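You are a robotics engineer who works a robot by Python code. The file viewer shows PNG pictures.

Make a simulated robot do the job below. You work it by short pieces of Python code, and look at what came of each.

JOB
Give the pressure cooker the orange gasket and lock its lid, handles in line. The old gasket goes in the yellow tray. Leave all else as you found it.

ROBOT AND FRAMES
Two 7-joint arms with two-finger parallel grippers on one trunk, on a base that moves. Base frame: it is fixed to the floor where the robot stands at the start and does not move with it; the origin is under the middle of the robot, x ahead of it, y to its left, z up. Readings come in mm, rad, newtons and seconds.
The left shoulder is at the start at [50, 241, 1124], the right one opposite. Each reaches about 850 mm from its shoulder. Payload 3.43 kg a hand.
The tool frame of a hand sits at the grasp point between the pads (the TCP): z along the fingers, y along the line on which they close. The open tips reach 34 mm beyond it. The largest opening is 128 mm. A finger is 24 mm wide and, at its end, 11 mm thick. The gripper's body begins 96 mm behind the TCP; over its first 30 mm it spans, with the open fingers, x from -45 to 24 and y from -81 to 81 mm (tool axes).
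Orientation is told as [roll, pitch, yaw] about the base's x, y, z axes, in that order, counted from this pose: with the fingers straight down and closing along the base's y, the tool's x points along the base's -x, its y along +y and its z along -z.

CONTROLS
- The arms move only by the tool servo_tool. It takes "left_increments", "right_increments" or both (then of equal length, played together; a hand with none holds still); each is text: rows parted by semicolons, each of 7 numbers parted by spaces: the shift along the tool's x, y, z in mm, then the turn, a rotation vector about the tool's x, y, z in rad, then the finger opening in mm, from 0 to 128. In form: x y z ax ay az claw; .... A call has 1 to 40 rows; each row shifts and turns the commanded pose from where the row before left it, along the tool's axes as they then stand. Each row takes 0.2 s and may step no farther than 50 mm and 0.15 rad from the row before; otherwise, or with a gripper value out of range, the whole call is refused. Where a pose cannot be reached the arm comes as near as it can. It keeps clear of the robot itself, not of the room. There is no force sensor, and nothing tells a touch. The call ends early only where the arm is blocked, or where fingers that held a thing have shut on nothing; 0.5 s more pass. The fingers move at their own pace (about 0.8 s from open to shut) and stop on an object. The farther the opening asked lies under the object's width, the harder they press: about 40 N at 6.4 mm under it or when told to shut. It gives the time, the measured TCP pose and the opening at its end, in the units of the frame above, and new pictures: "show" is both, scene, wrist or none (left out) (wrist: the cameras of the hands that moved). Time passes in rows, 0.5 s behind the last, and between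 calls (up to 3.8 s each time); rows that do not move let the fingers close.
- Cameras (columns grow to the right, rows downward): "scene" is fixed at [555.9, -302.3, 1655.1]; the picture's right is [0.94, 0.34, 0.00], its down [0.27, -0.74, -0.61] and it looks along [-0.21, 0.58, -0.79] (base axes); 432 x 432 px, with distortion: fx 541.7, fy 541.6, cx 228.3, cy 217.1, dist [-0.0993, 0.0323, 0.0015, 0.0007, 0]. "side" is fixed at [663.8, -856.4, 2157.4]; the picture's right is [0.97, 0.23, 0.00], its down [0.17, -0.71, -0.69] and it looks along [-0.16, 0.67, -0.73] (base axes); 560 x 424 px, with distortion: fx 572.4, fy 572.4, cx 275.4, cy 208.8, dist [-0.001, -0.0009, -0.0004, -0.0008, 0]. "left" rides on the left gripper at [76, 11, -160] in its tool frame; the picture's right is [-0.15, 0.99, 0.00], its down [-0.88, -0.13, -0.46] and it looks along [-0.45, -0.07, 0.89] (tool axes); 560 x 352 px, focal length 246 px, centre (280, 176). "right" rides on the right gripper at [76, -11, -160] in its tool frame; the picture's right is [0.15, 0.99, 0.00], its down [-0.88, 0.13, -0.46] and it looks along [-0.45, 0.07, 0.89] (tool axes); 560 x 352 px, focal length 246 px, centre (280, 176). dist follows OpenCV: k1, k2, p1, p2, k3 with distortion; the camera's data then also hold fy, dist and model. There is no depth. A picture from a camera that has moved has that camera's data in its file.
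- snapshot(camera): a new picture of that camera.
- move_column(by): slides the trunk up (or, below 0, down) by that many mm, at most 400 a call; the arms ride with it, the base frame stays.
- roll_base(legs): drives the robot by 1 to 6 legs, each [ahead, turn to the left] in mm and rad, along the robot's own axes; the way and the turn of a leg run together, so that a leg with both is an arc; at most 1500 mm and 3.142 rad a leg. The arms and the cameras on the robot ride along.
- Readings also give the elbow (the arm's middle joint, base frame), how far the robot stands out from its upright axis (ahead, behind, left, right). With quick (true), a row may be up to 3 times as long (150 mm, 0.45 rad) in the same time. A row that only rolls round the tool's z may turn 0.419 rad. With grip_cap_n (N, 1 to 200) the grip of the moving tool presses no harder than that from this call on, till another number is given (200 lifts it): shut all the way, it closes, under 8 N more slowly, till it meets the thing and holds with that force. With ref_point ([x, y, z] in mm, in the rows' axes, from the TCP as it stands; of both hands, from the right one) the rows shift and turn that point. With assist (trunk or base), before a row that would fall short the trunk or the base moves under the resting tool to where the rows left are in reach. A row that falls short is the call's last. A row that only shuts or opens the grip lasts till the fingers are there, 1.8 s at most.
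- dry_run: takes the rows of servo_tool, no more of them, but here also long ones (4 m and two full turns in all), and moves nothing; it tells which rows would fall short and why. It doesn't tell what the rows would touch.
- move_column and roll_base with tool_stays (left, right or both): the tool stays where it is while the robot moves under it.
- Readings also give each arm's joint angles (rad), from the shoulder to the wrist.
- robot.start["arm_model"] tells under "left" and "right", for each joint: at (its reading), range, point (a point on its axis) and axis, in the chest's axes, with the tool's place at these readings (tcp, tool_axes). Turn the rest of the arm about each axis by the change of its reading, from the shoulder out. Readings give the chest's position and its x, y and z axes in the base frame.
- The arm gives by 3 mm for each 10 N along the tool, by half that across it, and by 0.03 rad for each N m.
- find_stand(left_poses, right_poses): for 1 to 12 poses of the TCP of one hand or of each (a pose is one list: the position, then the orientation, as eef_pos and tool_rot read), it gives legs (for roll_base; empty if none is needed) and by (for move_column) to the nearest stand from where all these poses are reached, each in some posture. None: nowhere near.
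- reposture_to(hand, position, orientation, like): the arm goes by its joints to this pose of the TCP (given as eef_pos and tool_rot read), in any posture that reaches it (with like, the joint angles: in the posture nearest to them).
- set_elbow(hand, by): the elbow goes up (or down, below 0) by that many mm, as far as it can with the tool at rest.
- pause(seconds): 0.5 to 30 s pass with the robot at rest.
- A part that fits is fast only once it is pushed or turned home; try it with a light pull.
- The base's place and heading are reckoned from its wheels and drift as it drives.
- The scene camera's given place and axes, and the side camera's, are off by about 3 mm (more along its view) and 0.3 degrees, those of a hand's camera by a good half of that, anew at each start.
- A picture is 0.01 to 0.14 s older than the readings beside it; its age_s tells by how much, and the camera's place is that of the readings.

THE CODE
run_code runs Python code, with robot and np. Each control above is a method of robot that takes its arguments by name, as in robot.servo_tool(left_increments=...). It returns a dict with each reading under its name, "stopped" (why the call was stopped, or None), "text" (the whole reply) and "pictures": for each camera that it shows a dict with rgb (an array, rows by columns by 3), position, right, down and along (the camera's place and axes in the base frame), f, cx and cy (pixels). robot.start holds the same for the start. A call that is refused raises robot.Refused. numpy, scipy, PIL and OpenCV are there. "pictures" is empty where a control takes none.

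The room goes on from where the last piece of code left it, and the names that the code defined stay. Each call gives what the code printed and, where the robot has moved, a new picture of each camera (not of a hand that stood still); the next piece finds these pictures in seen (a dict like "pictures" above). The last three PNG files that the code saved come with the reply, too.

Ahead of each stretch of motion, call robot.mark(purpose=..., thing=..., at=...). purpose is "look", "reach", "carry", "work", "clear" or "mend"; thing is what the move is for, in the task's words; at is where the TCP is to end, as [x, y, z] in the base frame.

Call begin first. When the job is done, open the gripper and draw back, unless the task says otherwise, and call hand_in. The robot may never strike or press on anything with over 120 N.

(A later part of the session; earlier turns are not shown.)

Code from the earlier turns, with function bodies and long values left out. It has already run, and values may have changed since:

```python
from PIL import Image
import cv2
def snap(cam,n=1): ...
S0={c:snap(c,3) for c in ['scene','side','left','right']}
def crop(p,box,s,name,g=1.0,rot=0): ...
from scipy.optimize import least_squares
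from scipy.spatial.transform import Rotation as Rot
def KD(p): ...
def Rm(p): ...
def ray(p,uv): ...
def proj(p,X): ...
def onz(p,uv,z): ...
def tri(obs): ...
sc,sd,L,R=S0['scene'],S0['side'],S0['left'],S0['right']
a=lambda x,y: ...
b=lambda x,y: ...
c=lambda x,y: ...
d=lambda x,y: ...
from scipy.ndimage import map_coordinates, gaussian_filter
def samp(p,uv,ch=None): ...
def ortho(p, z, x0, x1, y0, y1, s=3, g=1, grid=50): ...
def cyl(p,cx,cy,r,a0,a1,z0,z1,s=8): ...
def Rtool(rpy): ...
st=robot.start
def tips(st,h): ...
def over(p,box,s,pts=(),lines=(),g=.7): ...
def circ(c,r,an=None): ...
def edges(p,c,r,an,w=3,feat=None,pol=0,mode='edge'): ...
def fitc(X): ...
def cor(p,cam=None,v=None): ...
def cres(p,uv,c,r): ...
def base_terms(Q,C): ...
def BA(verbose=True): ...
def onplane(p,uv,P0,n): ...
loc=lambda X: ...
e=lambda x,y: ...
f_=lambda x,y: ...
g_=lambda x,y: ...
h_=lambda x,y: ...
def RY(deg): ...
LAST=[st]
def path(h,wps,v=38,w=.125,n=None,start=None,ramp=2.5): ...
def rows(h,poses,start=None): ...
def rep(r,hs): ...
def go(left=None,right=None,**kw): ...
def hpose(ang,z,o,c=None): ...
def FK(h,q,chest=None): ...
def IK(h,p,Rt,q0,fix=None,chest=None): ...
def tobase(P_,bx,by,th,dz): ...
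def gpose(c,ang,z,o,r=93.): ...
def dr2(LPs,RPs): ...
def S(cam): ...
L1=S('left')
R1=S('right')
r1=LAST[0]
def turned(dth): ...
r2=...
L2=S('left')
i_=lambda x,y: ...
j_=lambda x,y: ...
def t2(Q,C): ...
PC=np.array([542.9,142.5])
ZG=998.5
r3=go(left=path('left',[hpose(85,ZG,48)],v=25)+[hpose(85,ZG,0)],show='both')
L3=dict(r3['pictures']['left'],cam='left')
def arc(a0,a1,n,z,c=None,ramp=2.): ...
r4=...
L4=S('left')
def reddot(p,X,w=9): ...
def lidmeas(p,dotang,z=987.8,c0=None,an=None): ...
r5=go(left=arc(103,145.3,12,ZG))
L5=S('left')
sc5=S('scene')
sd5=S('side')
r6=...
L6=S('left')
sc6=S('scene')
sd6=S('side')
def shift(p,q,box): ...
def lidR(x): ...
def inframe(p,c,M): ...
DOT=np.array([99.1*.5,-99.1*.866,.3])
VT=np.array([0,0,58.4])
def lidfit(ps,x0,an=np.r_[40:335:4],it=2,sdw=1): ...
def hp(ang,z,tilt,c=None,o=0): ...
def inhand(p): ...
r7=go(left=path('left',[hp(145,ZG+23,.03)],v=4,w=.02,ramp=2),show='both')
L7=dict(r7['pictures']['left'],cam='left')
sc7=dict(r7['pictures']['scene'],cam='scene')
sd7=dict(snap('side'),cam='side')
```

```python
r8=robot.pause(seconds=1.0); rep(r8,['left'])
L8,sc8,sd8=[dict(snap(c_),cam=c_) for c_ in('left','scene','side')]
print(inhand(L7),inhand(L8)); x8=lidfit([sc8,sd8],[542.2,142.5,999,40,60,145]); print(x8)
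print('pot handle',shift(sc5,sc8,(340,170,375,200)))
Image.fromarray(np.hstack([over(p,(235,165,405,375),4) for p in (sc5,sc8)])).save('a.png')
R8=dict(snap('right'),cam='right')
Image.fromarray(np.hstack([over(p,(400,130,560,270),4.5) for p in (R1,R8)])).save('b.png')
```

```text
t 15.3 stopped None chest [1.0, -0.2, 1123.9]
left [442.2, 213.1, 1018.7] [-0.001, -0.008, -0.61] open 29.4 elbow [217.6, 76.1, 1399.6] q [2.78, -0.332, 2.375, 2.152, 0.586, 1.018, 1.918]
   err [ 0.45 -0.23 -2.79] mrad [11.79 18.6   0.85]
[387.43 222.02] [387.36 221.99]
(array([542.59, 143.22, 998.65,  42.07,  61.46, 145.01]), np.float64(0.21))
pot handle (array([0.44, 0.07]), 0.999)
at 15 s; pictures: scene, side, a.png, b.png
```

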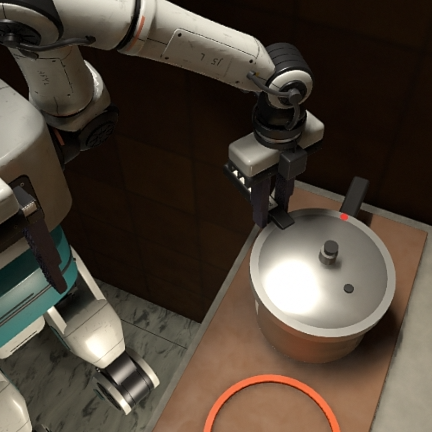

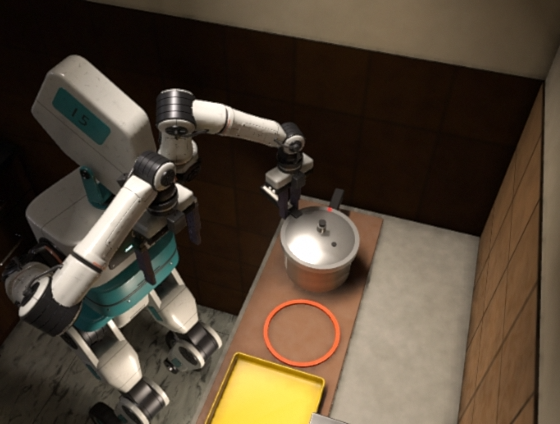

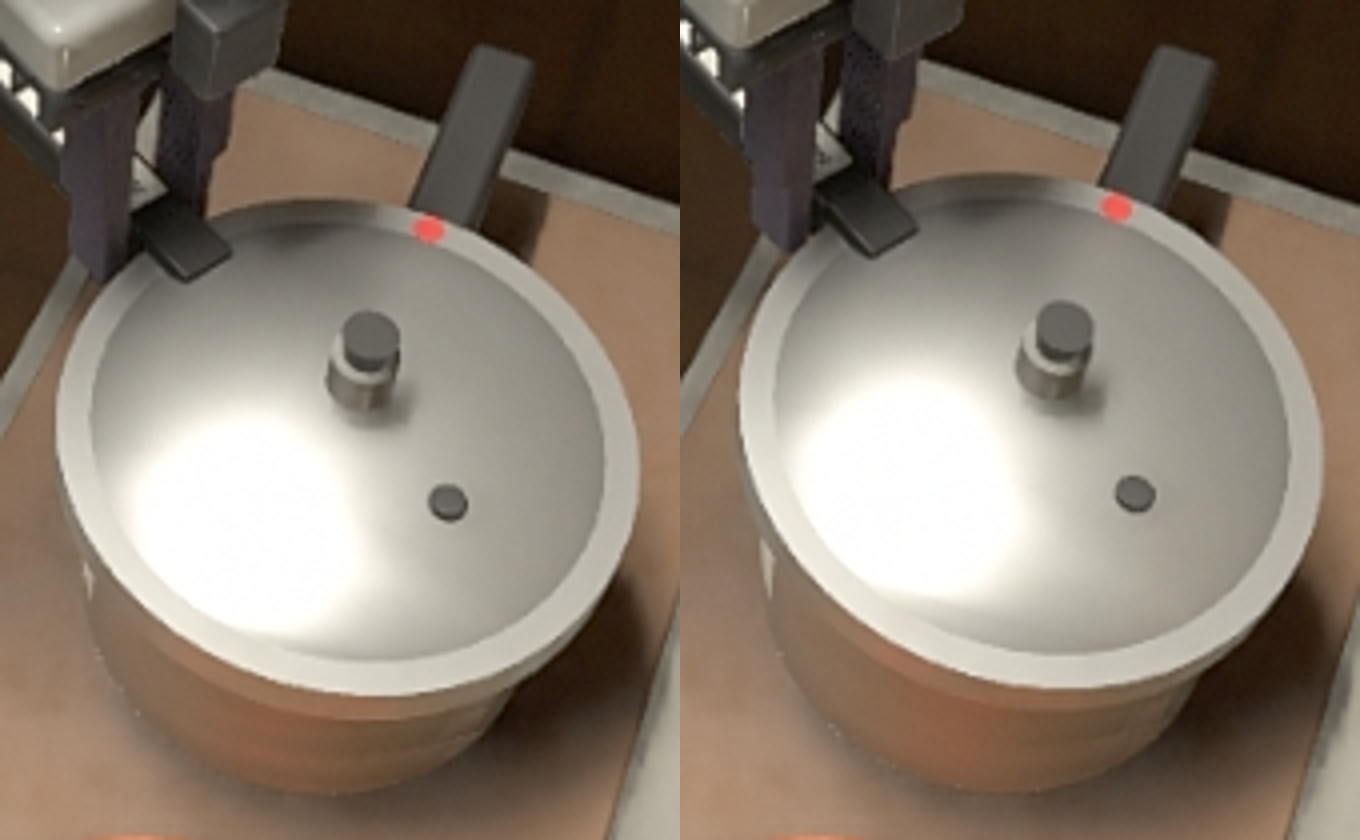

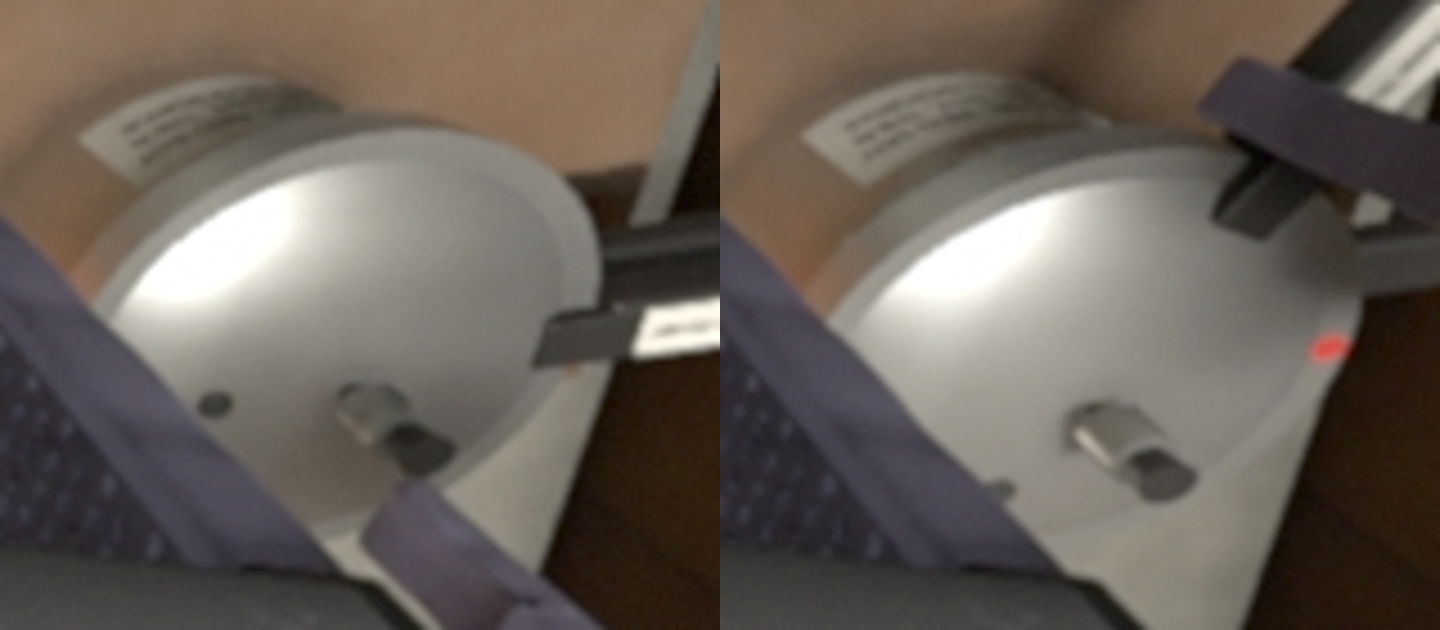

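```python
for nm,rr,p,zc in (('st',st,L,1163.3),('r1',r1,L1,1163.3),('r2',r2,L2,1045),('r3',r3,L3,ZG),('r4',r4,L4,ZG),('r5',r5,L5,ZG),('r6',r6,L6,ZG+18),('r7',r7,L7,ZG+23),('r8',r8,L8,ZG+23)):
    fk=FK('left',rr['left_joint angles'],[0,0,0]); Rt=Rtool(rr['left_tool_rot'])
    print(nm,'tcp',round(rr['left_eef_pos'][2]-zc,2),'cam',round((p['position']-Rt@[76,11,-160])[2]-zc,2),'fk',round(fk[0][2]+1124.2-zc,2),'chest',rr['chest position'],rr['chest axes'][2],'right',rr['right_eef_pos'])
# lid skirt and handle profile
def sideview(p,x,ang,r0,r1_,z0,z1,off,s=8,g=.55):
    q=inframe(cor(p),x[:3],lidR(x)); rr,zz=np.meshgrid(np.arange(r0,r1_,1/s),np.arange(z1,z0,-1/s))
    uv=proj(q,np.c_[rr.ravel(),np.full(rr.size,off),zz.ravel()]).reshape(*rr.shape,2).astype(np.float32)
    im=(255*(cv2.remap(p['rgb'],uv[...,0]-.5,uv[...,1]-.5,cv2.INTER_CUBIC)/255.)**g).astype(np.uint8)
    for a_ in range(r0,r1_,10):
        for b_ in range(z0,z1,10): cv2.drawMarker(im,(int((a_-r0)*s),int((z1-b_)*s)),(0,255,255) if (a_,b_)!=(100,0) else (255,0,0),cv2.MARKER_CROSS,5,1)
    return im
x5=np.array([542.2,142.4,988.5,1,3,145])
q=inframe(cor(sc5),x5[:3],lidR(x5)); q8=inframe(cor(sc8),x8[0][:3],lidR(x8[0]))
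Image.fromarray(np.vstack([over(k,(250,295,400,365),8,pts=np.vstack([circ([0,0,z],106,np.arange(60,200,12)) for z in(0,-10,-20,-30)]),g=.8) for k in (q,q8)])).save('a.png')
Image.fromarray(np.hstack([sideview(p,x5,145,70,170,-60,60,15,7) for p in (sc5,sd5)])).save('b.png')
ql=inframe(cor(L5),x5[:3],lidR(x5))
Image.fromarray(over(ql,(290,120,440,235),8,pts=np.vstack([circ([0,0,z],106,np.arange(-70,-20,8)) for z in(0,-10,-20,-30)]),g=.6)).save('c.png')
```

```text
st tcp -0.6 cam 1.23 fk 0.24 chest [-0.2, -0.1, 1124.4] [0.0, 0.0, 1.0] right [302.6, -33.9, 1205.3]
r1 tcp -0.5 cam 0.34 fk 0.21 chest [-0.1, 0.2, 1124.4] [0.0001, 0.0004, 1.0] right [263.4, -152.3, 1203.6]
r2 tcp 0.9 cam 0.62 fk 1.37 chest [-0.1, -0.2, 1124.0] [0.0001, 0.0, 1.0] right [264.5, -154.3, 1204.8]
r3 tcp 0.2 cam 0.42 fk 0.48 chest [-0.2, -0.1, 1124.0] [0.0, 0.0, 1.0] right [264.4, -154.2, 1204.8]
r4 tcp 0.7 cam 1.2 fk 0.79 chest [-0.1, -0.3, 1124.1] [0.0001, -0.0003, 1.0] right [264.5, -154.4, 1204.7]
r5 tcp 1.4 cam 2.04 fk 1.15 chest [-0.3, -0.4, 1124.0] [-0.0001, -0.0004, 1.0] right [264.3, -154.5, 1204.7]
r6 tcp -2.7 cam -3.63 fk -2.63 chest [1.2, -0.3, 1123.9] [0.0009, -0.0002, 1.0] right [264.8, -152.7, 1205.2]
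r7 tcp -2.9 cam -1.93 fk -2.21 chest [1.0, -0.2, 1123.9] [0.0007, -0.0001, 1.0] right [264.6, -152.7, 1205.2]
r8 tcp -2.8 cam -1.78 fk -2.21 chest [1.0, -0.2, 1123.9] [0.0008, -0.0001, 1.0] right [264.7, -152.7, 1205.2]
at 15 s; pictures: a.png, b.png, c.png
```

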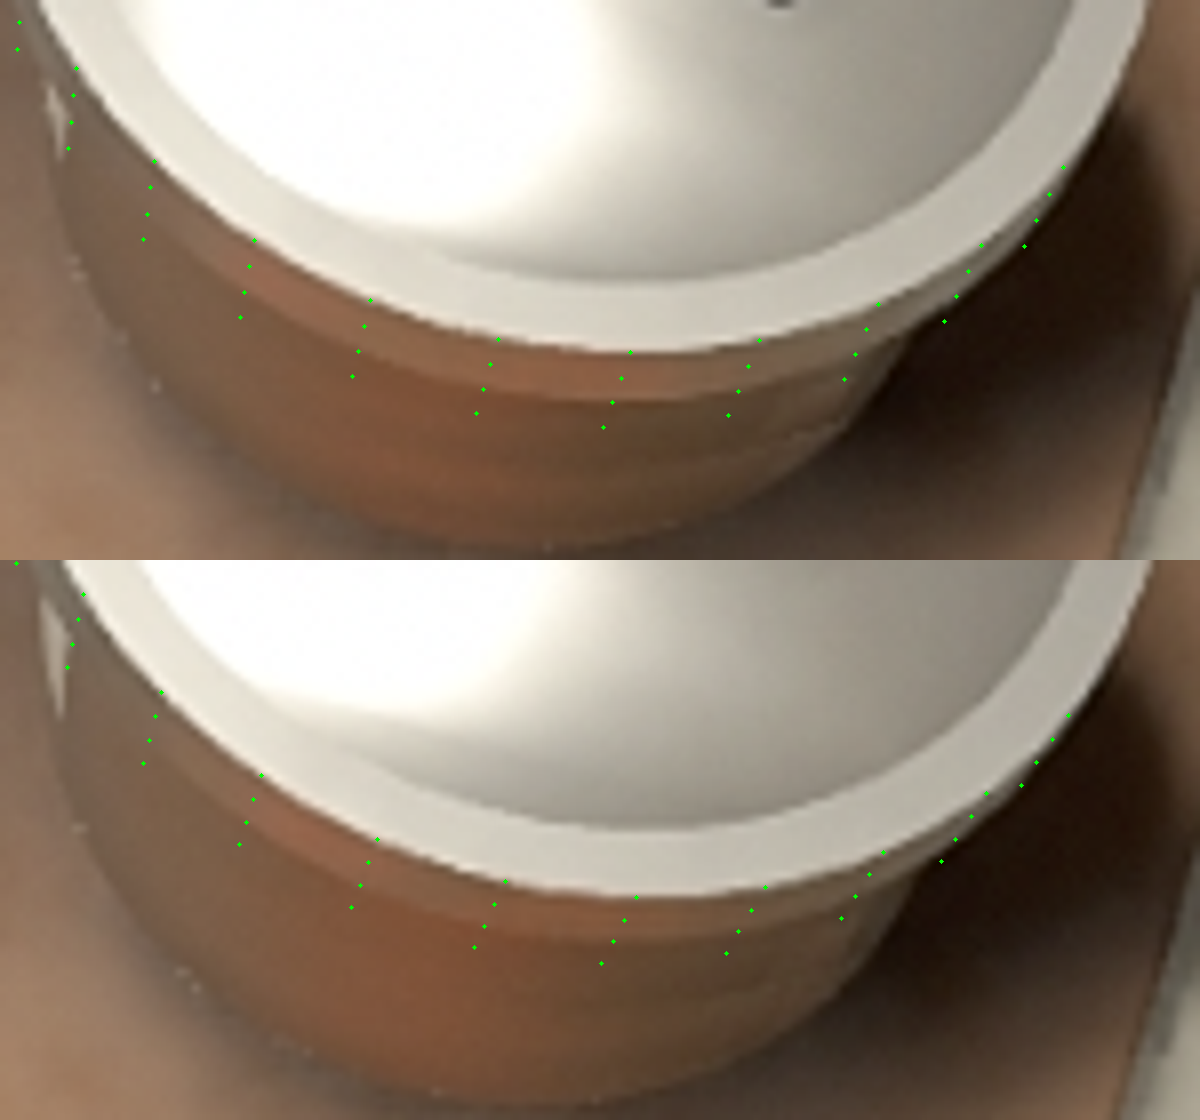

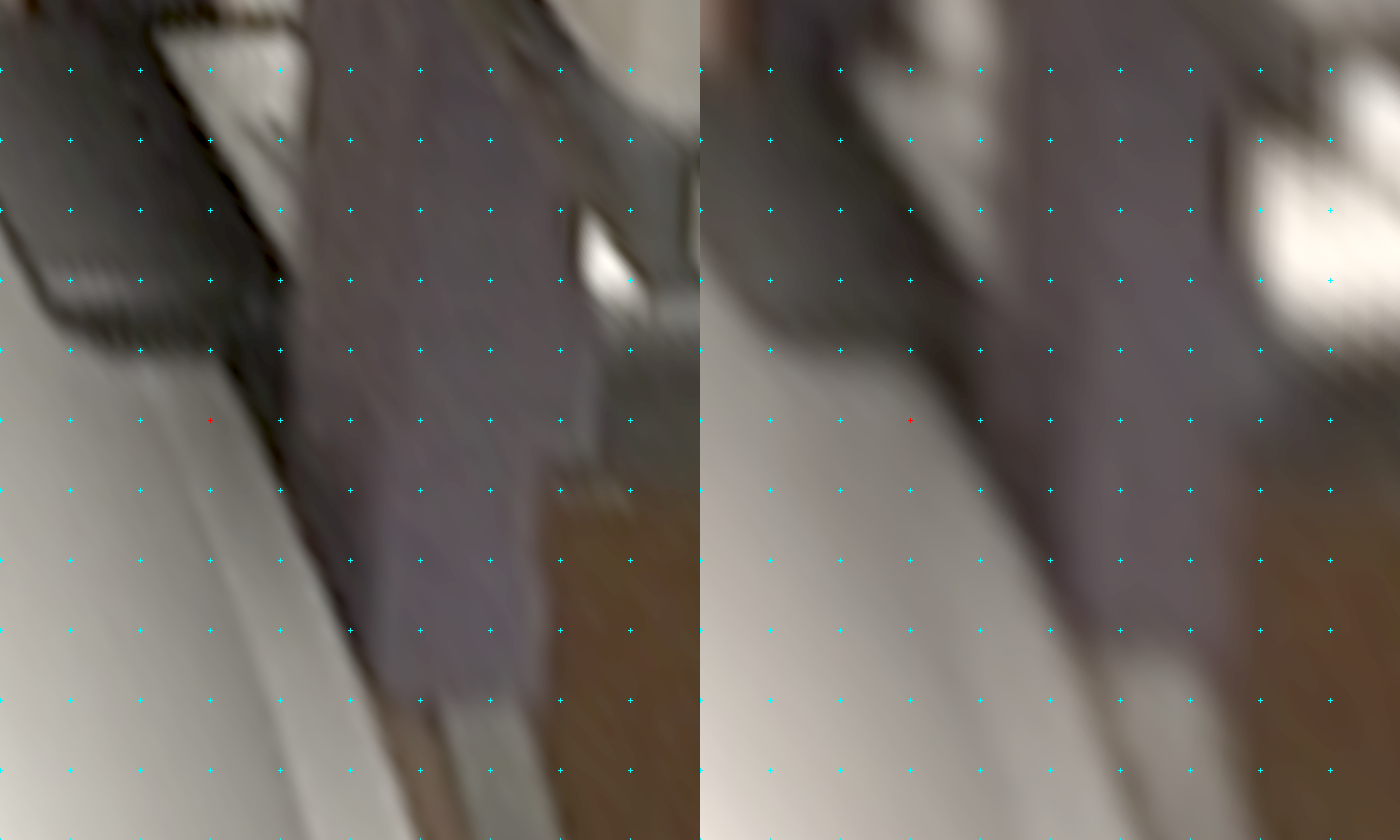

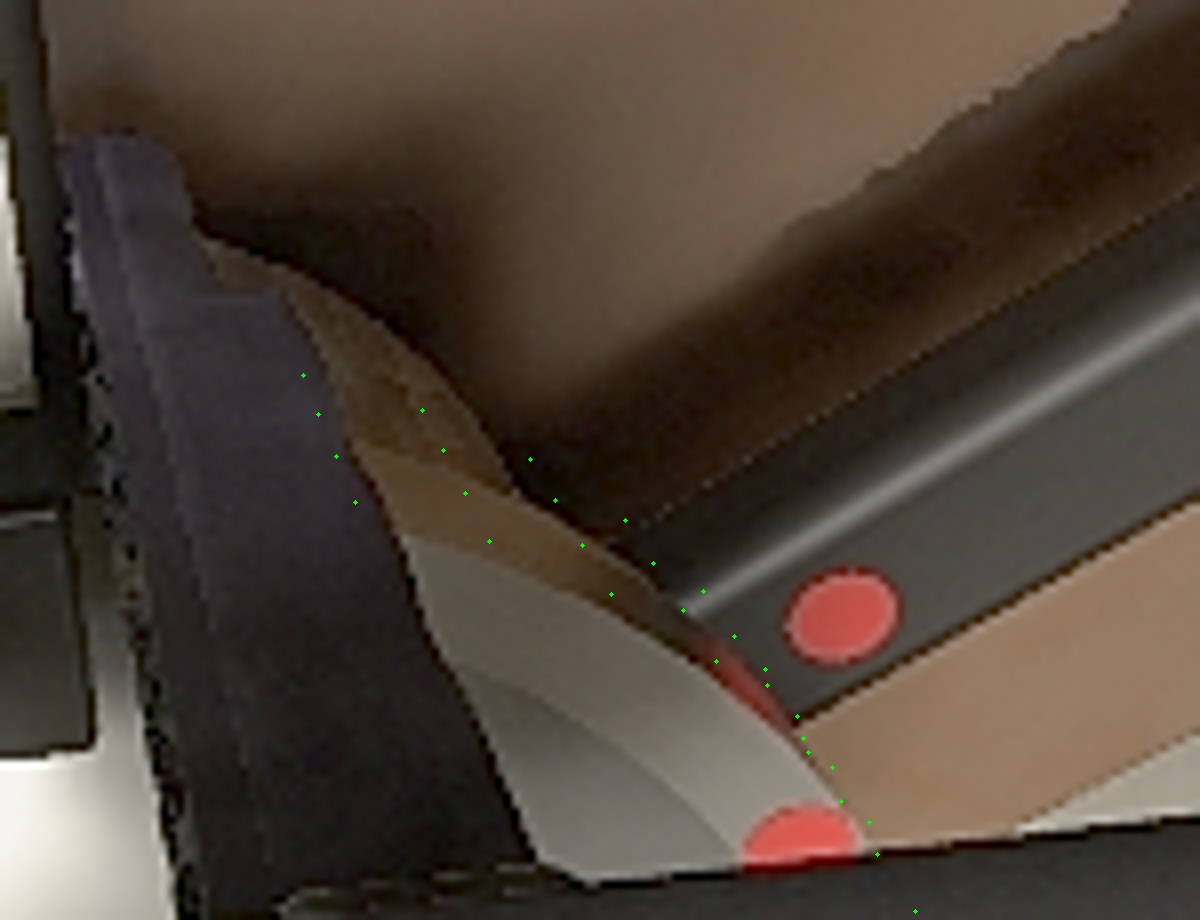

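```python
def lp(ang,lam,dz=0,o=0,c=None,tilt=0,rk=104.9,zk=27.,zs=968.0):
    c=PC if c is None else c; t=np.radians(ang); e_r=np.array([np.cos(t),np.sin(t),0]); ax=np.array([-np.sin(t),np.cos(t),0])
    M=Rot.from_rotvec(ax*(np.radians(lam)+tilt)).as_matrix()@RY(ang-180)
    K=np.r_[c,zs+dz]+rk*e_r
    return (K-M@[-12,0,zk],M,o)
def cap(lam,mu):
    l=np.radians(lam); pts=np.array([[max(110.5,104.9+(z-968.5)*np.tan(l)+w/np.cos(l)),z] for z in(973,995) for w in(0,24)])
    n=np.array([np.cos(l),-np.sin(l)]); K=np.array([104.9,968.5]); best=1e9
    for s in np.arange(0,40,.25):
        cc=K+s*n; dv=pts-cc; rr=np.linalg.norm(dv,axis=1); W=46*rr.mean()/(cc[0]-16)
        F=-46/4*(np.c_[-dv[:,1],dv[:,0]]/rr[:,None]).sum(0)+[0,-W]; Fn=F@n; Ft=abs(F@[np.sin(l),np.cos(l)])
        if Ft<=mu*Fn: return round(W,1)
for lam in (0,15,20,25,30):
    seq=[hp(145,ZG,.08),lp(145,lam),lp(145,lam,8,tilt=.035),lp(145,lam,45,tilt=.035),lp(145,lam,65,tilt=.035,c=PC+[50,-35])]
    print(lam,[cap(lam,m) for m in(.3,.7,1.)],robot.dry_run(left_increments=rows('left',path('left',seq)))['text'][:200])
    q_=np.array(r8['left_joint angles'])
    for P_ in seq[1:]:
        q_,e_=IK('left',Rot.from_euler('z',.413).as_matrix()@P_[0],Rot.from_euler('z',.413).as_matrix()@P_[1],q_,(2,2.35),[0,0,1124]); print('    ',q_,round(e_,1))
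```

```text
0 [np.float64(8.6), np.float64(9.8), np.float64(10.5)] every row is in reach
     [ 2.67 -0.36  2.35  2.16  0.7   1.    1.84] 0.0
     [ 2.72 -0.35  2.35  2.18  0.7   0.99  1.83] 0.0
     [ 2.8  -0.35  2.35  2.12  0.59  1.08  1.92] 0.0
     [ 2.69 -0.38  2.35  1.9   0.65  1.21  2.02] 0.0
15 [np.float64(10.7), np.float64(12.1), np.float64(13.3)] every row is in reach
     [ 2.85 -0.24  2.35  2.36  0.89  0.78  1.56] 0.0
     [ 2.9  -0.22  2.35  2.37  0.87  0.77  1.56] 0.0
     [ 2.97 -0.28  2.33  2.31  0.75  0.89  1.69] 1.3
     [ 2.83 -0.35  2.35  2.12  0.85  1.01  1.78] 0.0
20 [np.float64(11.5), np.float64(13.0), np.float64(13.8)] every row is in reach
     [ 2.92 -0.17  2.35  2.41  0.95  0.7   1.46] 0.0
     [ 2.97 -0.16  2.34  2.43  0.94  0.69  1.45] 0.4
     [ 2.97 -0.28  2.28  2.36  0.88  0.87  1.54] 3.8
     [ 2.88 -0.32  2.35  2.2   0.93  0.95  1.68] 0.0
25 [np.float64(12.5), np.float64(14.2), np.float64(14.5)] every row is in reach
     [ 2.97 -0.11  2.33  2.47  1.06  0.65  1.3 ] 1.3
     [ 2.97 -0.14  2.3   2.48  1.1   0.69  1.25] 3.1
     [ 2.97 -0.28  2.24  2.42  1.    0.86  1.38] 6.2
     [ 2.93 -0.29  2.35  2.26  1.01  0.89  1.57] 0.0
30 [np.float64(13.6), np.float64(15.4), np.float64(15.4)] every row is in reach
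     [ 2.97 -0.08  2.29  2.51  1.22  0.66  1.09] 4.1
     [ 2.97 -0.1   2.26  2.51  1.23  0.7   1.07] 6.4
     [ 2.97 -0.25  2.2   2.47  1.13  0.86  1.23] 8.6
     [ 2.97 -0.25  2.35  2.33  1.12  0.84  1.43] 0.2
at 15 s; pictures: scene, side
```

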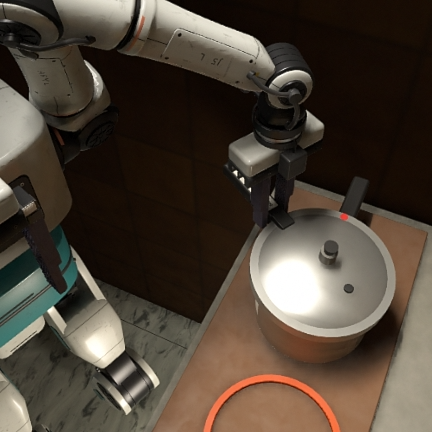

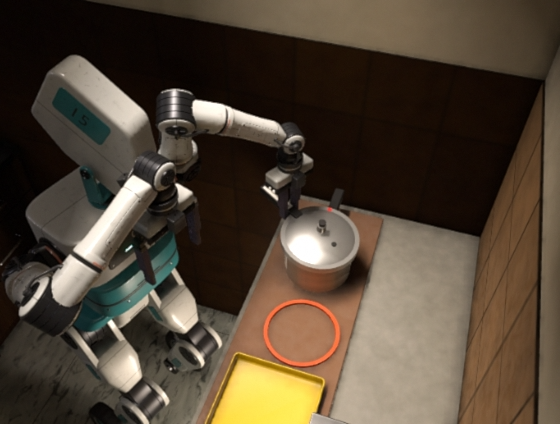

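```python
LAM=22; RK=104.6
robot.mark(purpose='mend',thing='lid handle',at=lp(145,LAM,rk=RK)[0].tolist())
r9=go(left=path('left',[hp(145,ZG+.5,.08)],v=7,w=.03,ramp=2)+[hp(145,ZG+.5,.08,o=38)],show='both')
sc9=dict(r9['pictures']['scene'],cam='scene'); L9=dict(r9['pictures']['left'],cam='left'); sd9=dict(snap('side'),cam='side')
print(lidfit([sc9,sd9],[542.2,142.5,988.5,0,0,145]))
r10=go(left=path('left',[lp(145,15,1,38,rk=109),lp(145,LAM,0,38,rk=RK)],v=5,w=.08,ramp=2)+[lp(145,LAM,0,0,rk=RK)],show='both')
sc10=dict(r10['pictures']['scene'],cam='scene'); L10=dict(r10['pictures']['left'],cam='left'); sd10=dict(snap('side'),cam='side')
print(lidfit([sc10,sd10],[542.2,142.5,988.5,0,0,145]))
print('pot handle',shift(sc5,sc9,(340,170,375,200)),shift(sc5,sc10,(340,170,375,200)))
```

```text
t 17.2 stopped None chest [-0.8, 0.0, 1123.3]
left [441.6, 213.7, 1000.1] [0.003, -0.076, -0.613] open 37.7 elbow [220.5, 84.7, 1400.4] q [2.793, -0.288, 2.395, 2.224, 0.658, 0.899, 1.841]
   err [ 0.5  -0.08  1.15] mrad [ 4.75  1.56 -1.9 ]
(array([541.67, 142.75, 989.15,   0.58,   3.03, 144.74]), np.float64(0.18))
t 19.5 stopped None chest [-0.6, 1.0, 1124.9]
left [438.7, 216.3, 988.8] [0.002, -0.381, -0.619] open 29.9 elbow [203.7, 127.0, 1417.9] q [2.899, -0.185, 2.311, 2.438, 1.038, 0.73, 1.342]
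   err [-1.12  1.62  0.26] mrad [ 3.23  1.36 -7.39]
(array([541.78, 142.59, 989.17,  -0.14,   1.6 , 144.81]), np.float64(0.17))
pot handle (array([0.22, 0.02]), 0.999) (array([0.17, 0.01]), 0.999)
at 20 s; pictures: scene, left, side
```

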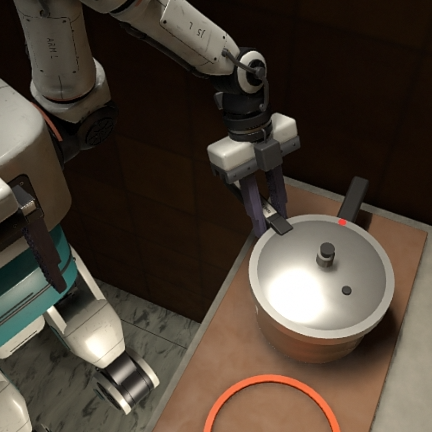

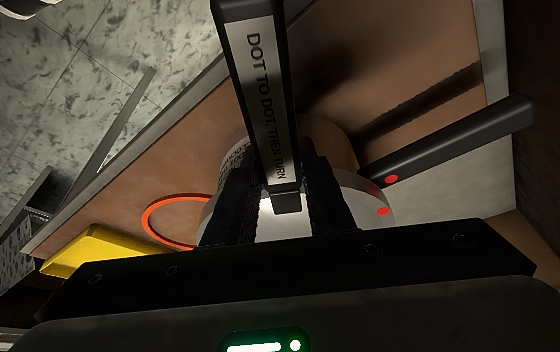

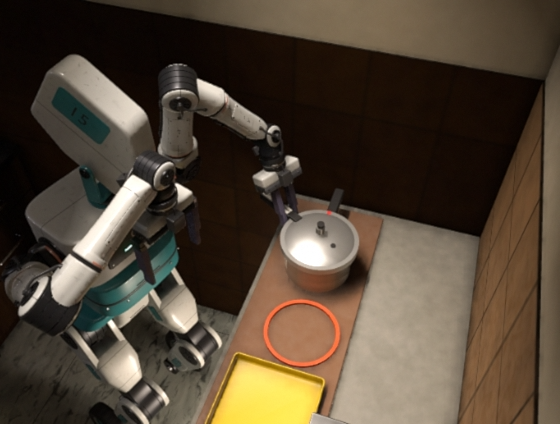

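```python
L10=S('left')
Image.fromarray(over(L10,(195,0,415,235),5,g=.5)).save('a.png')
Image.fromarray(over(L10,(205,130,255,200),14,g=.5)).rotate(180).save('b.png')
def labcorners(p,guess,w=3):
    # fit the four edges of the white label
    g=np.array(guess,float); cen=g.mean(0); ls=[]
    for i in range(4):
        A,B=g[i],g[(i+1)%4]; t=(B-A)/np.linalg.norm(B-A); n=np.array([t[1],-t[0]]); n*=np.sign(n@(A-cen)); s=np.arange(-w,w+.01,.1); pts=[]
        for f in np.linspace(.12,.88,20):
            pp=(A+(B-A)*f+s[:,None]*n).astype(np.float32)
            v=cv2.remap(p['rgb'].astype(np.float32),pp[None,:,0]-.5,pp[None,:,1]-.5,cv2.INTER_CUBIC)[0].mean(1)
            pts.append(pp[np.gradient(gaussian_filter(v,5,mode='nearest')).argmin()])
        vx,vy,x0,y0=cv2.fitLine(np.array(pts),cv2.DIST_HUBER,0,.01,.01).ravel(); ls.append([vy,-vx,vx*y0-vy*x0])
    o=np.array([np.cross(ls[i-1],ls[i]) for i in range(4)]); return o[:,:2]/o[:,2:]
LAB=np.array([[225.2,10.1,8.2],[225.2,-10.1,8.2],[119.8,-10.1,8.2],[119.8,10.1,8.2]])
def pnp(p,x0):
    p=cor(p); x=np.array(x0,float)
    for w in (4,2.5):
        q=inframe(p,x[:3],lidR(x)); lc=labcorners(p,proj(q,LAB),w); dt=reddot(q,DOT,9)
        s=least_squares(lambda x:(proj(inframe(p,x[:3],lidR(x)),np.vstack([LAB,DOT]))-np.vstack([lc,dt])).ravel(),x); x=s.x
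    return x,s.fun.round(1)
xx,res=pnp(L10,[541.8,142.6,989,0,0,144.8]); print(xx,res)
def toolof(p,h):
    M0=Rm(S0[h]); T0=np.array([[-0.15,0.99,0],[-0.88,-0.13,-0.46],[-0.45,-0.07,0.89]]) if h=='left' else np.array([[0.15,0.99,0],[-0.88,0.13,-0.46],[-0.45,0.07,0.89]])
    U,_,Vt=np.linalg.svd(T0); Rt=Rm(p).T@(U@Vt); return p['position']-Rt@[76,11 if h=='left' else -11,-160.4],Rt
K=xx[:3]+lidR(xx)@[104.9,0,-19.5]
print('skirt in tool',Rtool(r10['left_tool_rot']).T@(K-r10['left_eef_pos'])); tp,Rt=toolof(L10,'left'); print(Rt.T@(K-tp))
```

```text
[541.25 142.57 987.53   4.68   5.   144.7 ] [-0.1 -0.1 -0.1  0.1  0.6  0.1 -0.  -0.2 -0.4  0.1]
skirt in tool [-12.28  -0.89  26.53]
[-11.93  -1.6   25.33]
at 20 s; pictures: a.png, b.png
```

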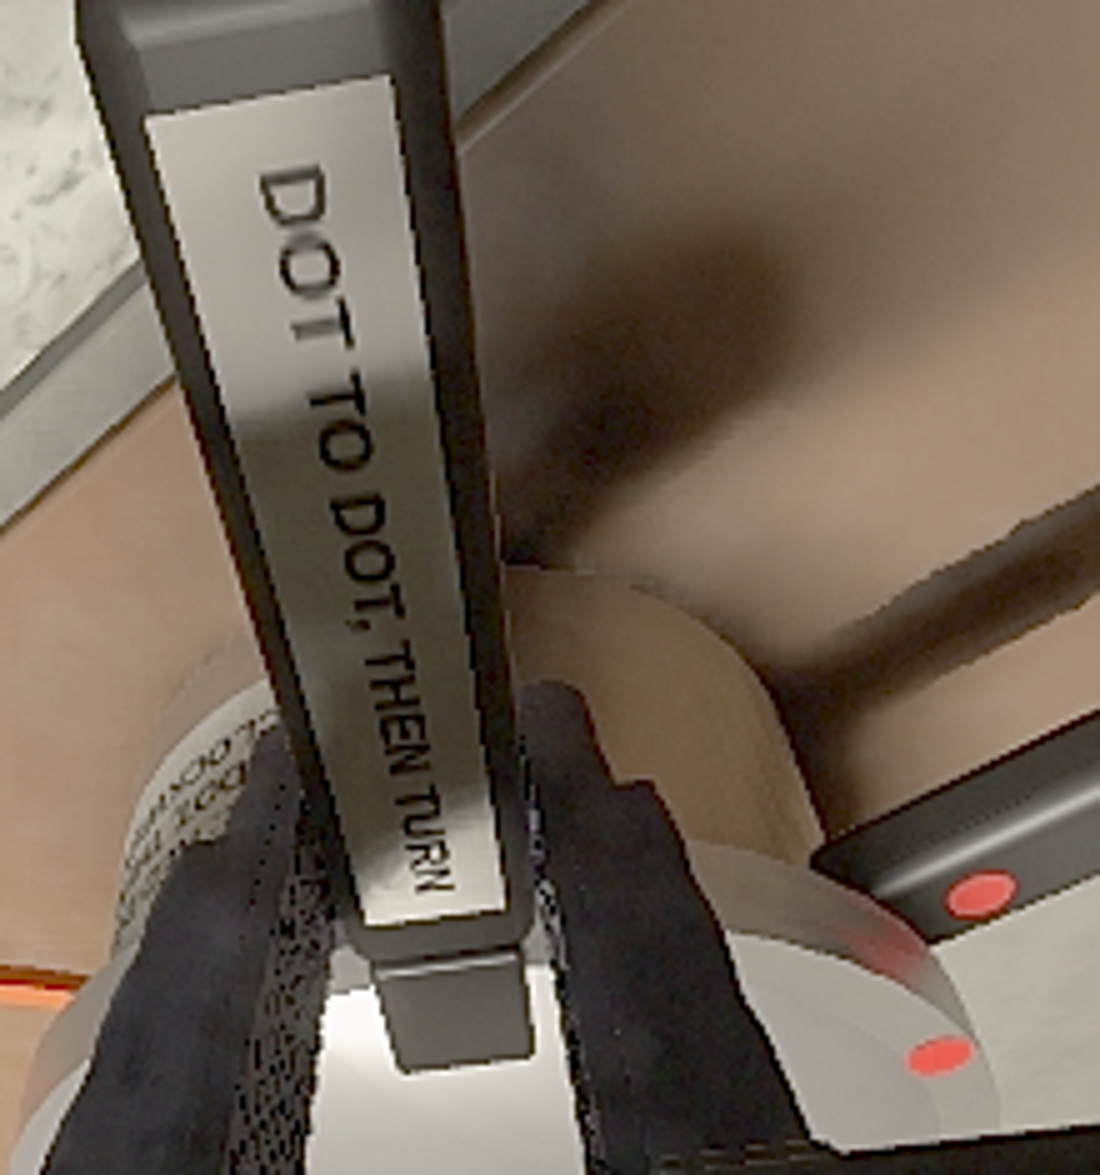

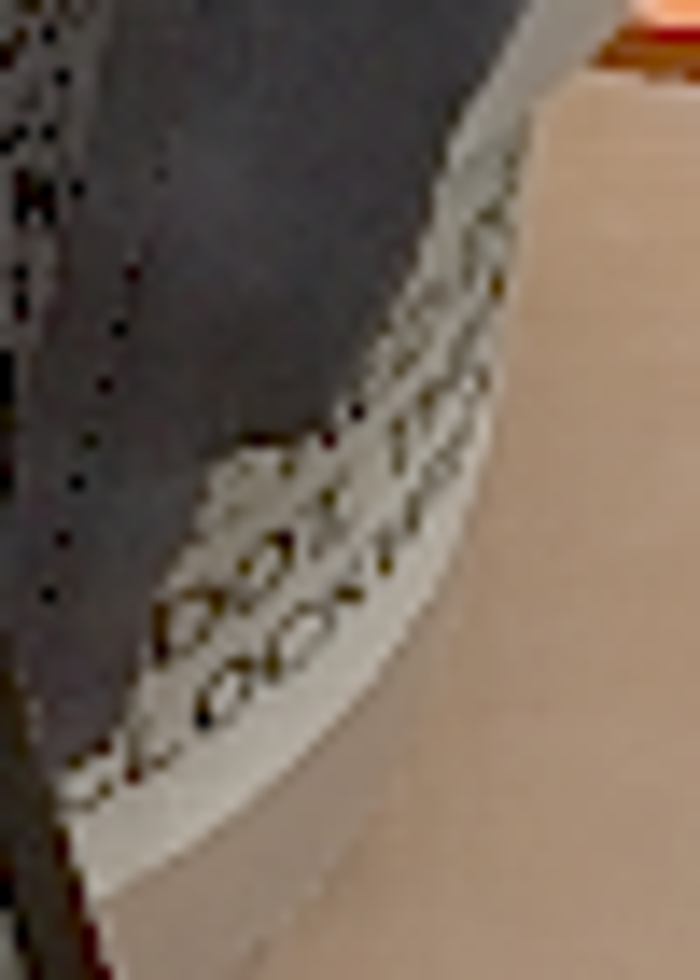

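```python
def grab(r,cams=('left','scene','side')):
    return [dict(r['pictures'][c_],cam=c_) if c_ in r['pictures'] else dict(snap(c_),cam=c_) for c_ in cams]
def rel(p,x): # lid turn in the camera
    return Rm(cor(p))@lidR(x)
REL0=rel(L10,xx); RELP=Rm(cor(L10))@(xx[:3]-cor(L10)['position'])
def slip(p):
    q=cor(p); M=Rm(q).T@REL0; yaw=np.arctan2(M[1,0],M[0,0]); rv=Rot.from_matrix(M@Rot.from_euler('z',-yaw).as_matrix()).as_rotvec()
    x,res=pnp(p,np.r_[q['position']+Rm(q).T@RELP,rv[:2]*1e3,np.degrees(yaw+rv[2])%360])
    print('hand cam lid',x,'slip mrad',1e3*Rot.from_matrix(REL0.T@rel(p,x)).as_rotvec(),'res',abs(res).max()); return x
robot.mark(purpose='carry',thing='pressure cooker lid',at=lp(145,LAM,50)[0].tolist())
r11=go(left=path('left',[lp(145.2,LAM,4,tilt=.026,rk=105),lp(145.2,LAM,12,tilt=.03,rk=105)],v=4,w=.015,ramp=2),show='both')
L11,sc11,sd11=grab(r11); x=slip(L11); print(lidfit([sc11,sd11],x)); print('pot handle',shift(sc5,sc11,(340,170,375,200)))
```

```text
t 21.0 stopped None chest [0.9, -0.3, 1124.8]
left [440.3, 214.7, 997.3] [-0.001, -0.399, -0.604] open 29.9 elbow [211.0, 97.5, 1409.6] q [2.838, -0.274, 2.229, 2.438, 1.114, 0.853, 1.29]
   err [ 1.56 -0.19 -2.59] mrad [ 7.77 12.83  2.98]
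hand cam lid [ 544.14  143.28 1000.23   -7.07   -9.43  145.48] slip mrad [-1.46 -2.17  0.54] res 0.5
(array([543.56, 143.81, 999.97,  -6.6 ,  -8.09, 145.42]), np.float64(0.21))
pot handle (array([0.64, 0.1 ]), 0.998)
at 21 s; pictures: scene, left, side
```

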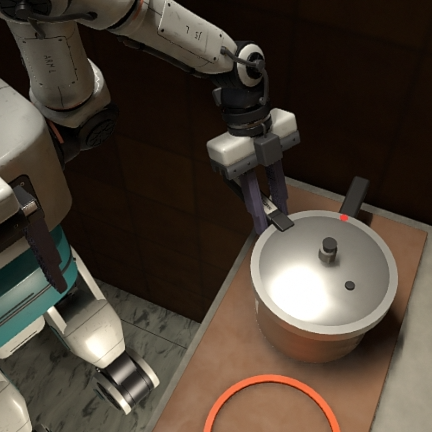

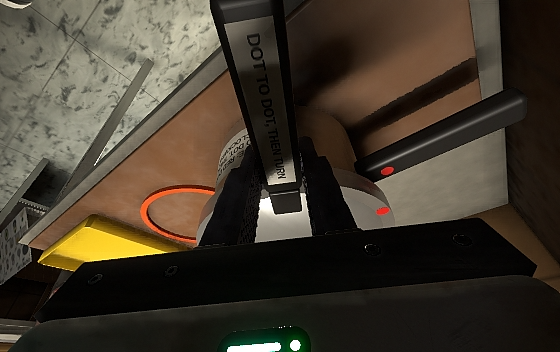

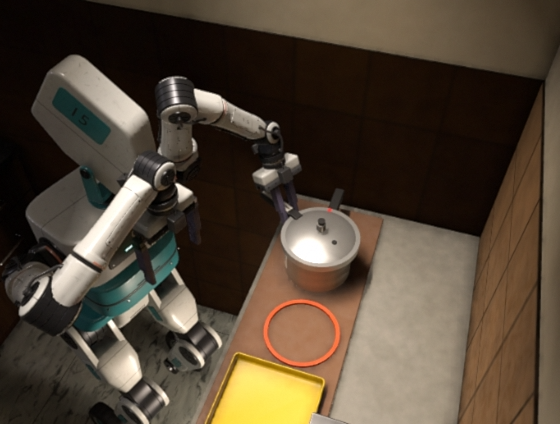

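```python
c1=PC+[-.7,-.7]; PARK=lp(145,LAM,88,tilt=.02,rk=105,c=PC+[35,-22])
pl=path('left',[lp(145,LAM,32,tilt=.02,rk=105,c=c1)],v=6,ramp=1,n=4)
pl+=path('left',[lp(145,LAM,55,tilt=.02,rk=105,c=PC+[5,-3]),PARK],v=16,ramp=2,start=pl[-1])
t=robot.dry_run(left_increments=rows('left',pl))['text']; print(t)
if 'every row' in t:
    robot.mark(purpose='carry',thing='pressure cooker lid',at=PARK[0].tolist())
    r12=go(left=pl,show='both'); L12,sc12,sd12=grab(r12); x=slip(L12); print('pot handle',shift(sc5,sc12,(345,170,375,190)))
```

```text
every row is in reach
t 23.8 stopped None chest [0.7, -0.3, 1125.2]
left [475.2, 194.9, 1076.7] [0.001, -0.408, -0.613] open 29.9 elbow [174.3, 84.7, 1411.8] q [2.925, -0.356, 2.26, 2.21, 0.897, 1.035, 1.644]
   err [1.04 1.76 0.59] mrad [-1.56 -3.82 -1.74]
hand cam lid [ 578.03  121.4  1078.2   -13.03  -14.85  144.93] slip mrad [ 0.7  -0.86  0.45] res 0.4
pot handle (array([ 0.92, -0.08]), 0.998)
at 24 s; pictures: scene, left, side
```

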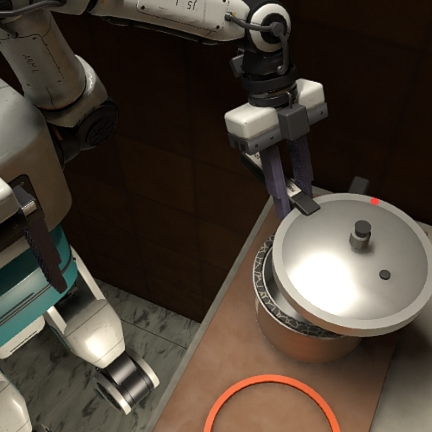

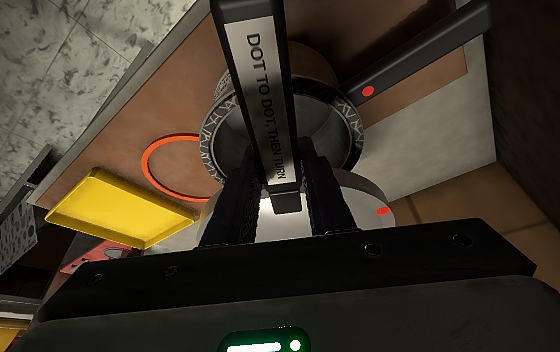

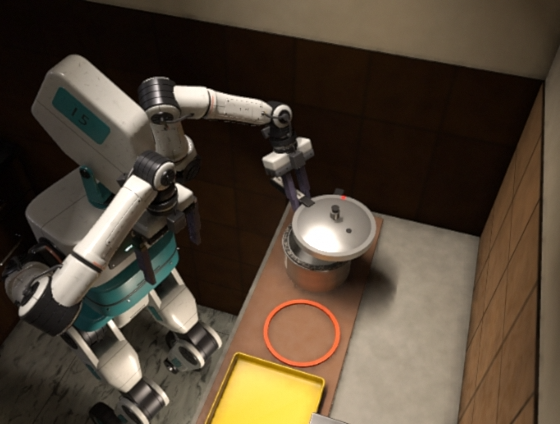

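```python
Image.fromarray(over(L12,(180,30,400,215),5,g=.55)).save('a.png')
robot.mark(purpose='carry',thing='pressure cooker lid',at=(Rot.from_euler('z',np.radians(18)).as_matrix()@PARK[0]).tolist())
r13=robot.roll_base(legs=[[0,float(np.radians(18))]]); LAST[0]=r13
print(r13['text'])
head=lambda r:np.arctan2(r['chest axes'][0][1],r['chest axes'][0][0])
turned(head(r13)-head(r12)); rep(r13,['left','right'])
```

```text
t: 25.6
left_eef_pos: [393.2, 330.0, 1075.8]
left_tool_rot: [-0.001, -0.402, -0.301]
left_opening: 29.9
left_joint angles: [2.925, -0.354, 2.265, 2.204, 0.892, 1.035, 1.653]
left_elbow: [138.0, 135.4, 1411.6]
right_eef_pos: [298.0, -64.8, 1204.9]
right_tool_rot: [0.001, 0.001, -0.1]
right_opening: 128.1
right_joint angles: [2.203, 0.269, -1.232, 1.597, -0.887, 1.981, -1.555]
right_elbow: [257.8, -330.8, 1310.5]
trunk travel left (down, up): [-295.0, 106.0]
robot x, y, heading: [0.2, -0.0, -0.1]
stands out: [386.0, 280.0, 448.0, 369.0]
chest position: [0.7, -0.2, 1124.7]
chest axes: [[0.995, -0.0998, -0.0005], [0.0998, 0.995, -0.0002], [0.0005, 0.0002, 1.0]]
t 25.6 stopped None chest [0.7, -0.2, 1124.7]
left [393.2, 330.0, 1075.8] [-0.001, -0.402, -0.301] open 29.9 elbow [138.0, 135.4, 1411.6] q [2.925, -0.354, 2.265, 2.204, 0.892, 1.035, 1.653]
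   err [ 1.68  0.09 -0.31] mrad [-0.3   2.16 -3.92]
right [298.0, -64.8, 1204.9] [0.001, 0.001, -0.1] open 128.1 elbow [257.8, -330.8, 1310.5] q [2.203, 0.269, -1.232, 1.597, -0.887, 1.981, -1.555]
   err [ 0.28 -0.92  0.4 ] mrad [-0.8   2.09 -0.19]
at 26 s; pictures: scene, right, left, side, a.png
```

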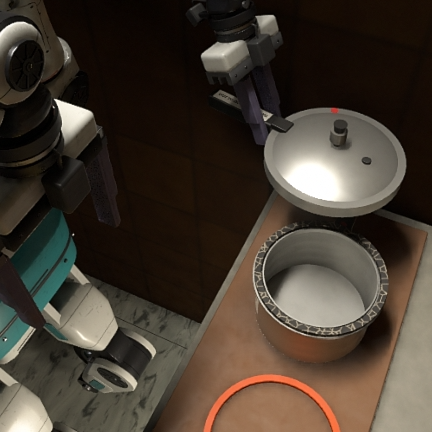

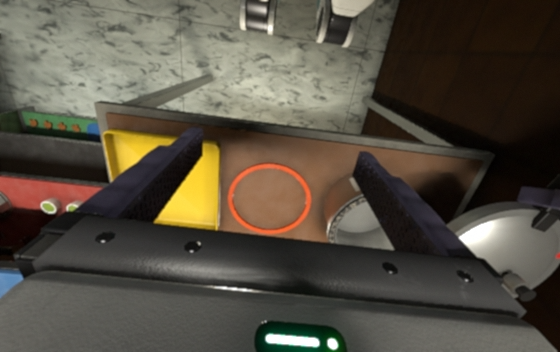

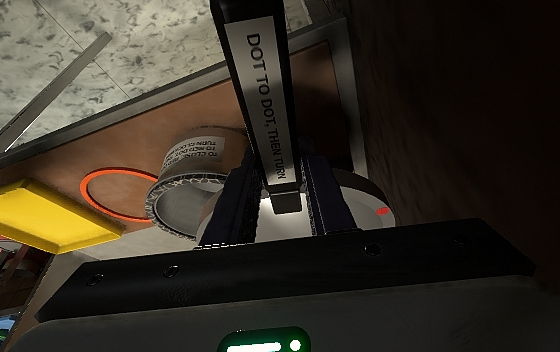

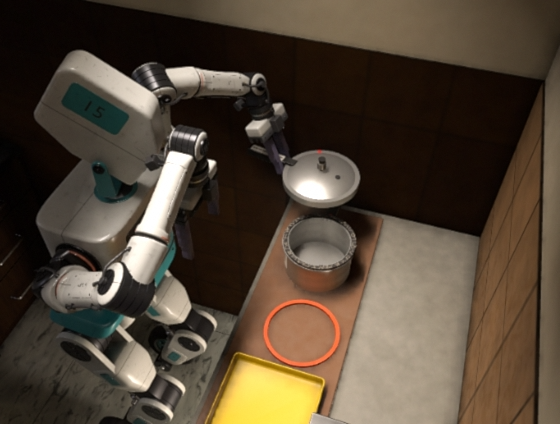

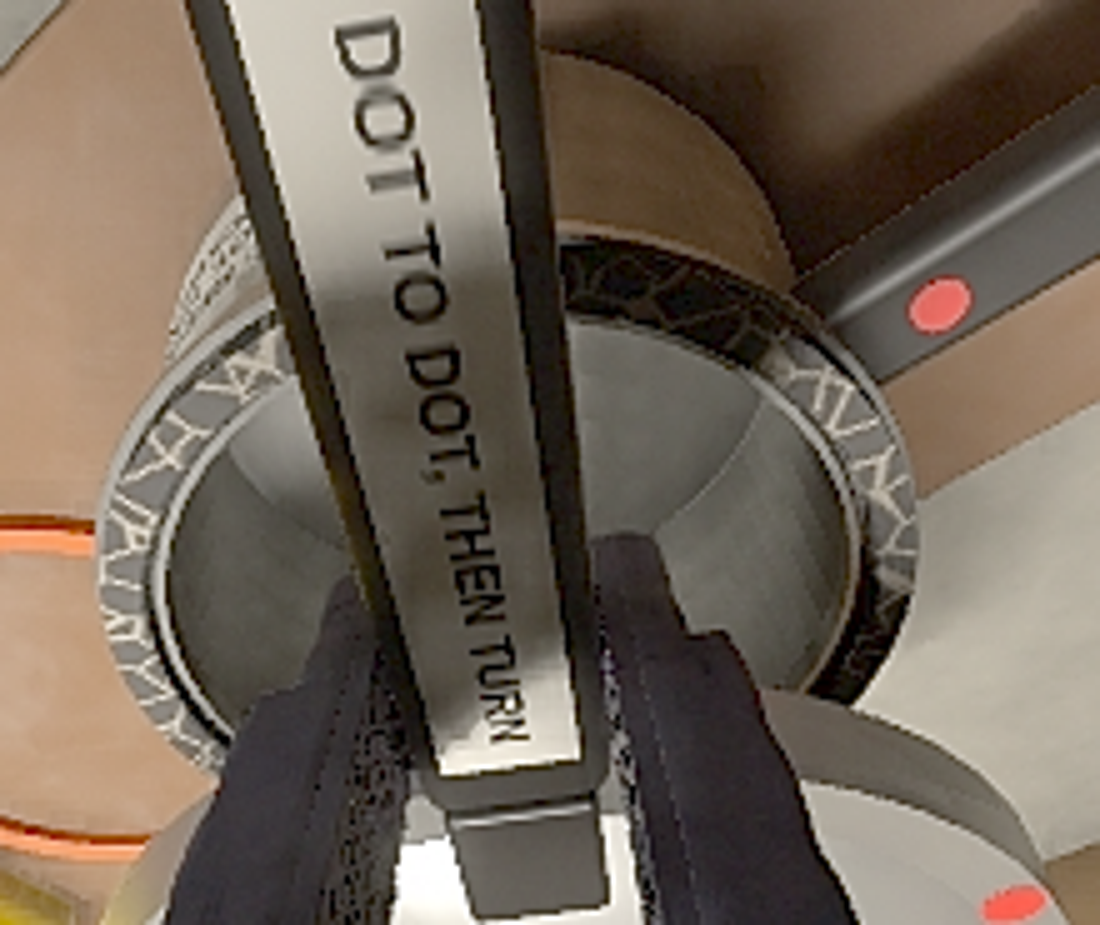

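```python
L13,sc13,sd13,R13=[dict(snap(c_,3),cam=c_) for c_ in('left','scene','side','right')]
x=slip(L13); print(lidfit([sc13,sd13],x))
Image.fromarray(over(sc13,(245,210,395,370),8,g=.7)).save('a.png')
Image.fromarray(over(L13,(70,120,260,250),7,g=.5)).rotate(180).save('b.png')
Image.fromarray(np.hstack([over(L12,(190,85,240,190),10,g=.6),over(L12,(285,65,375,170),10,g=.45)])).save('c.png')
```

```text
hand cam lid [ 512.58  293.21 1077.53   -7.65  -11.82  162.85] slip mrad [ 0.53 -0.68  0.12] res 0.3
(array([ 513.42,  292.7 , 1078.97,   -6.33,  -14.18,  162.77]), np.float64(0.3))
at 26 s; pictures: a.png, b.png, c.png
```

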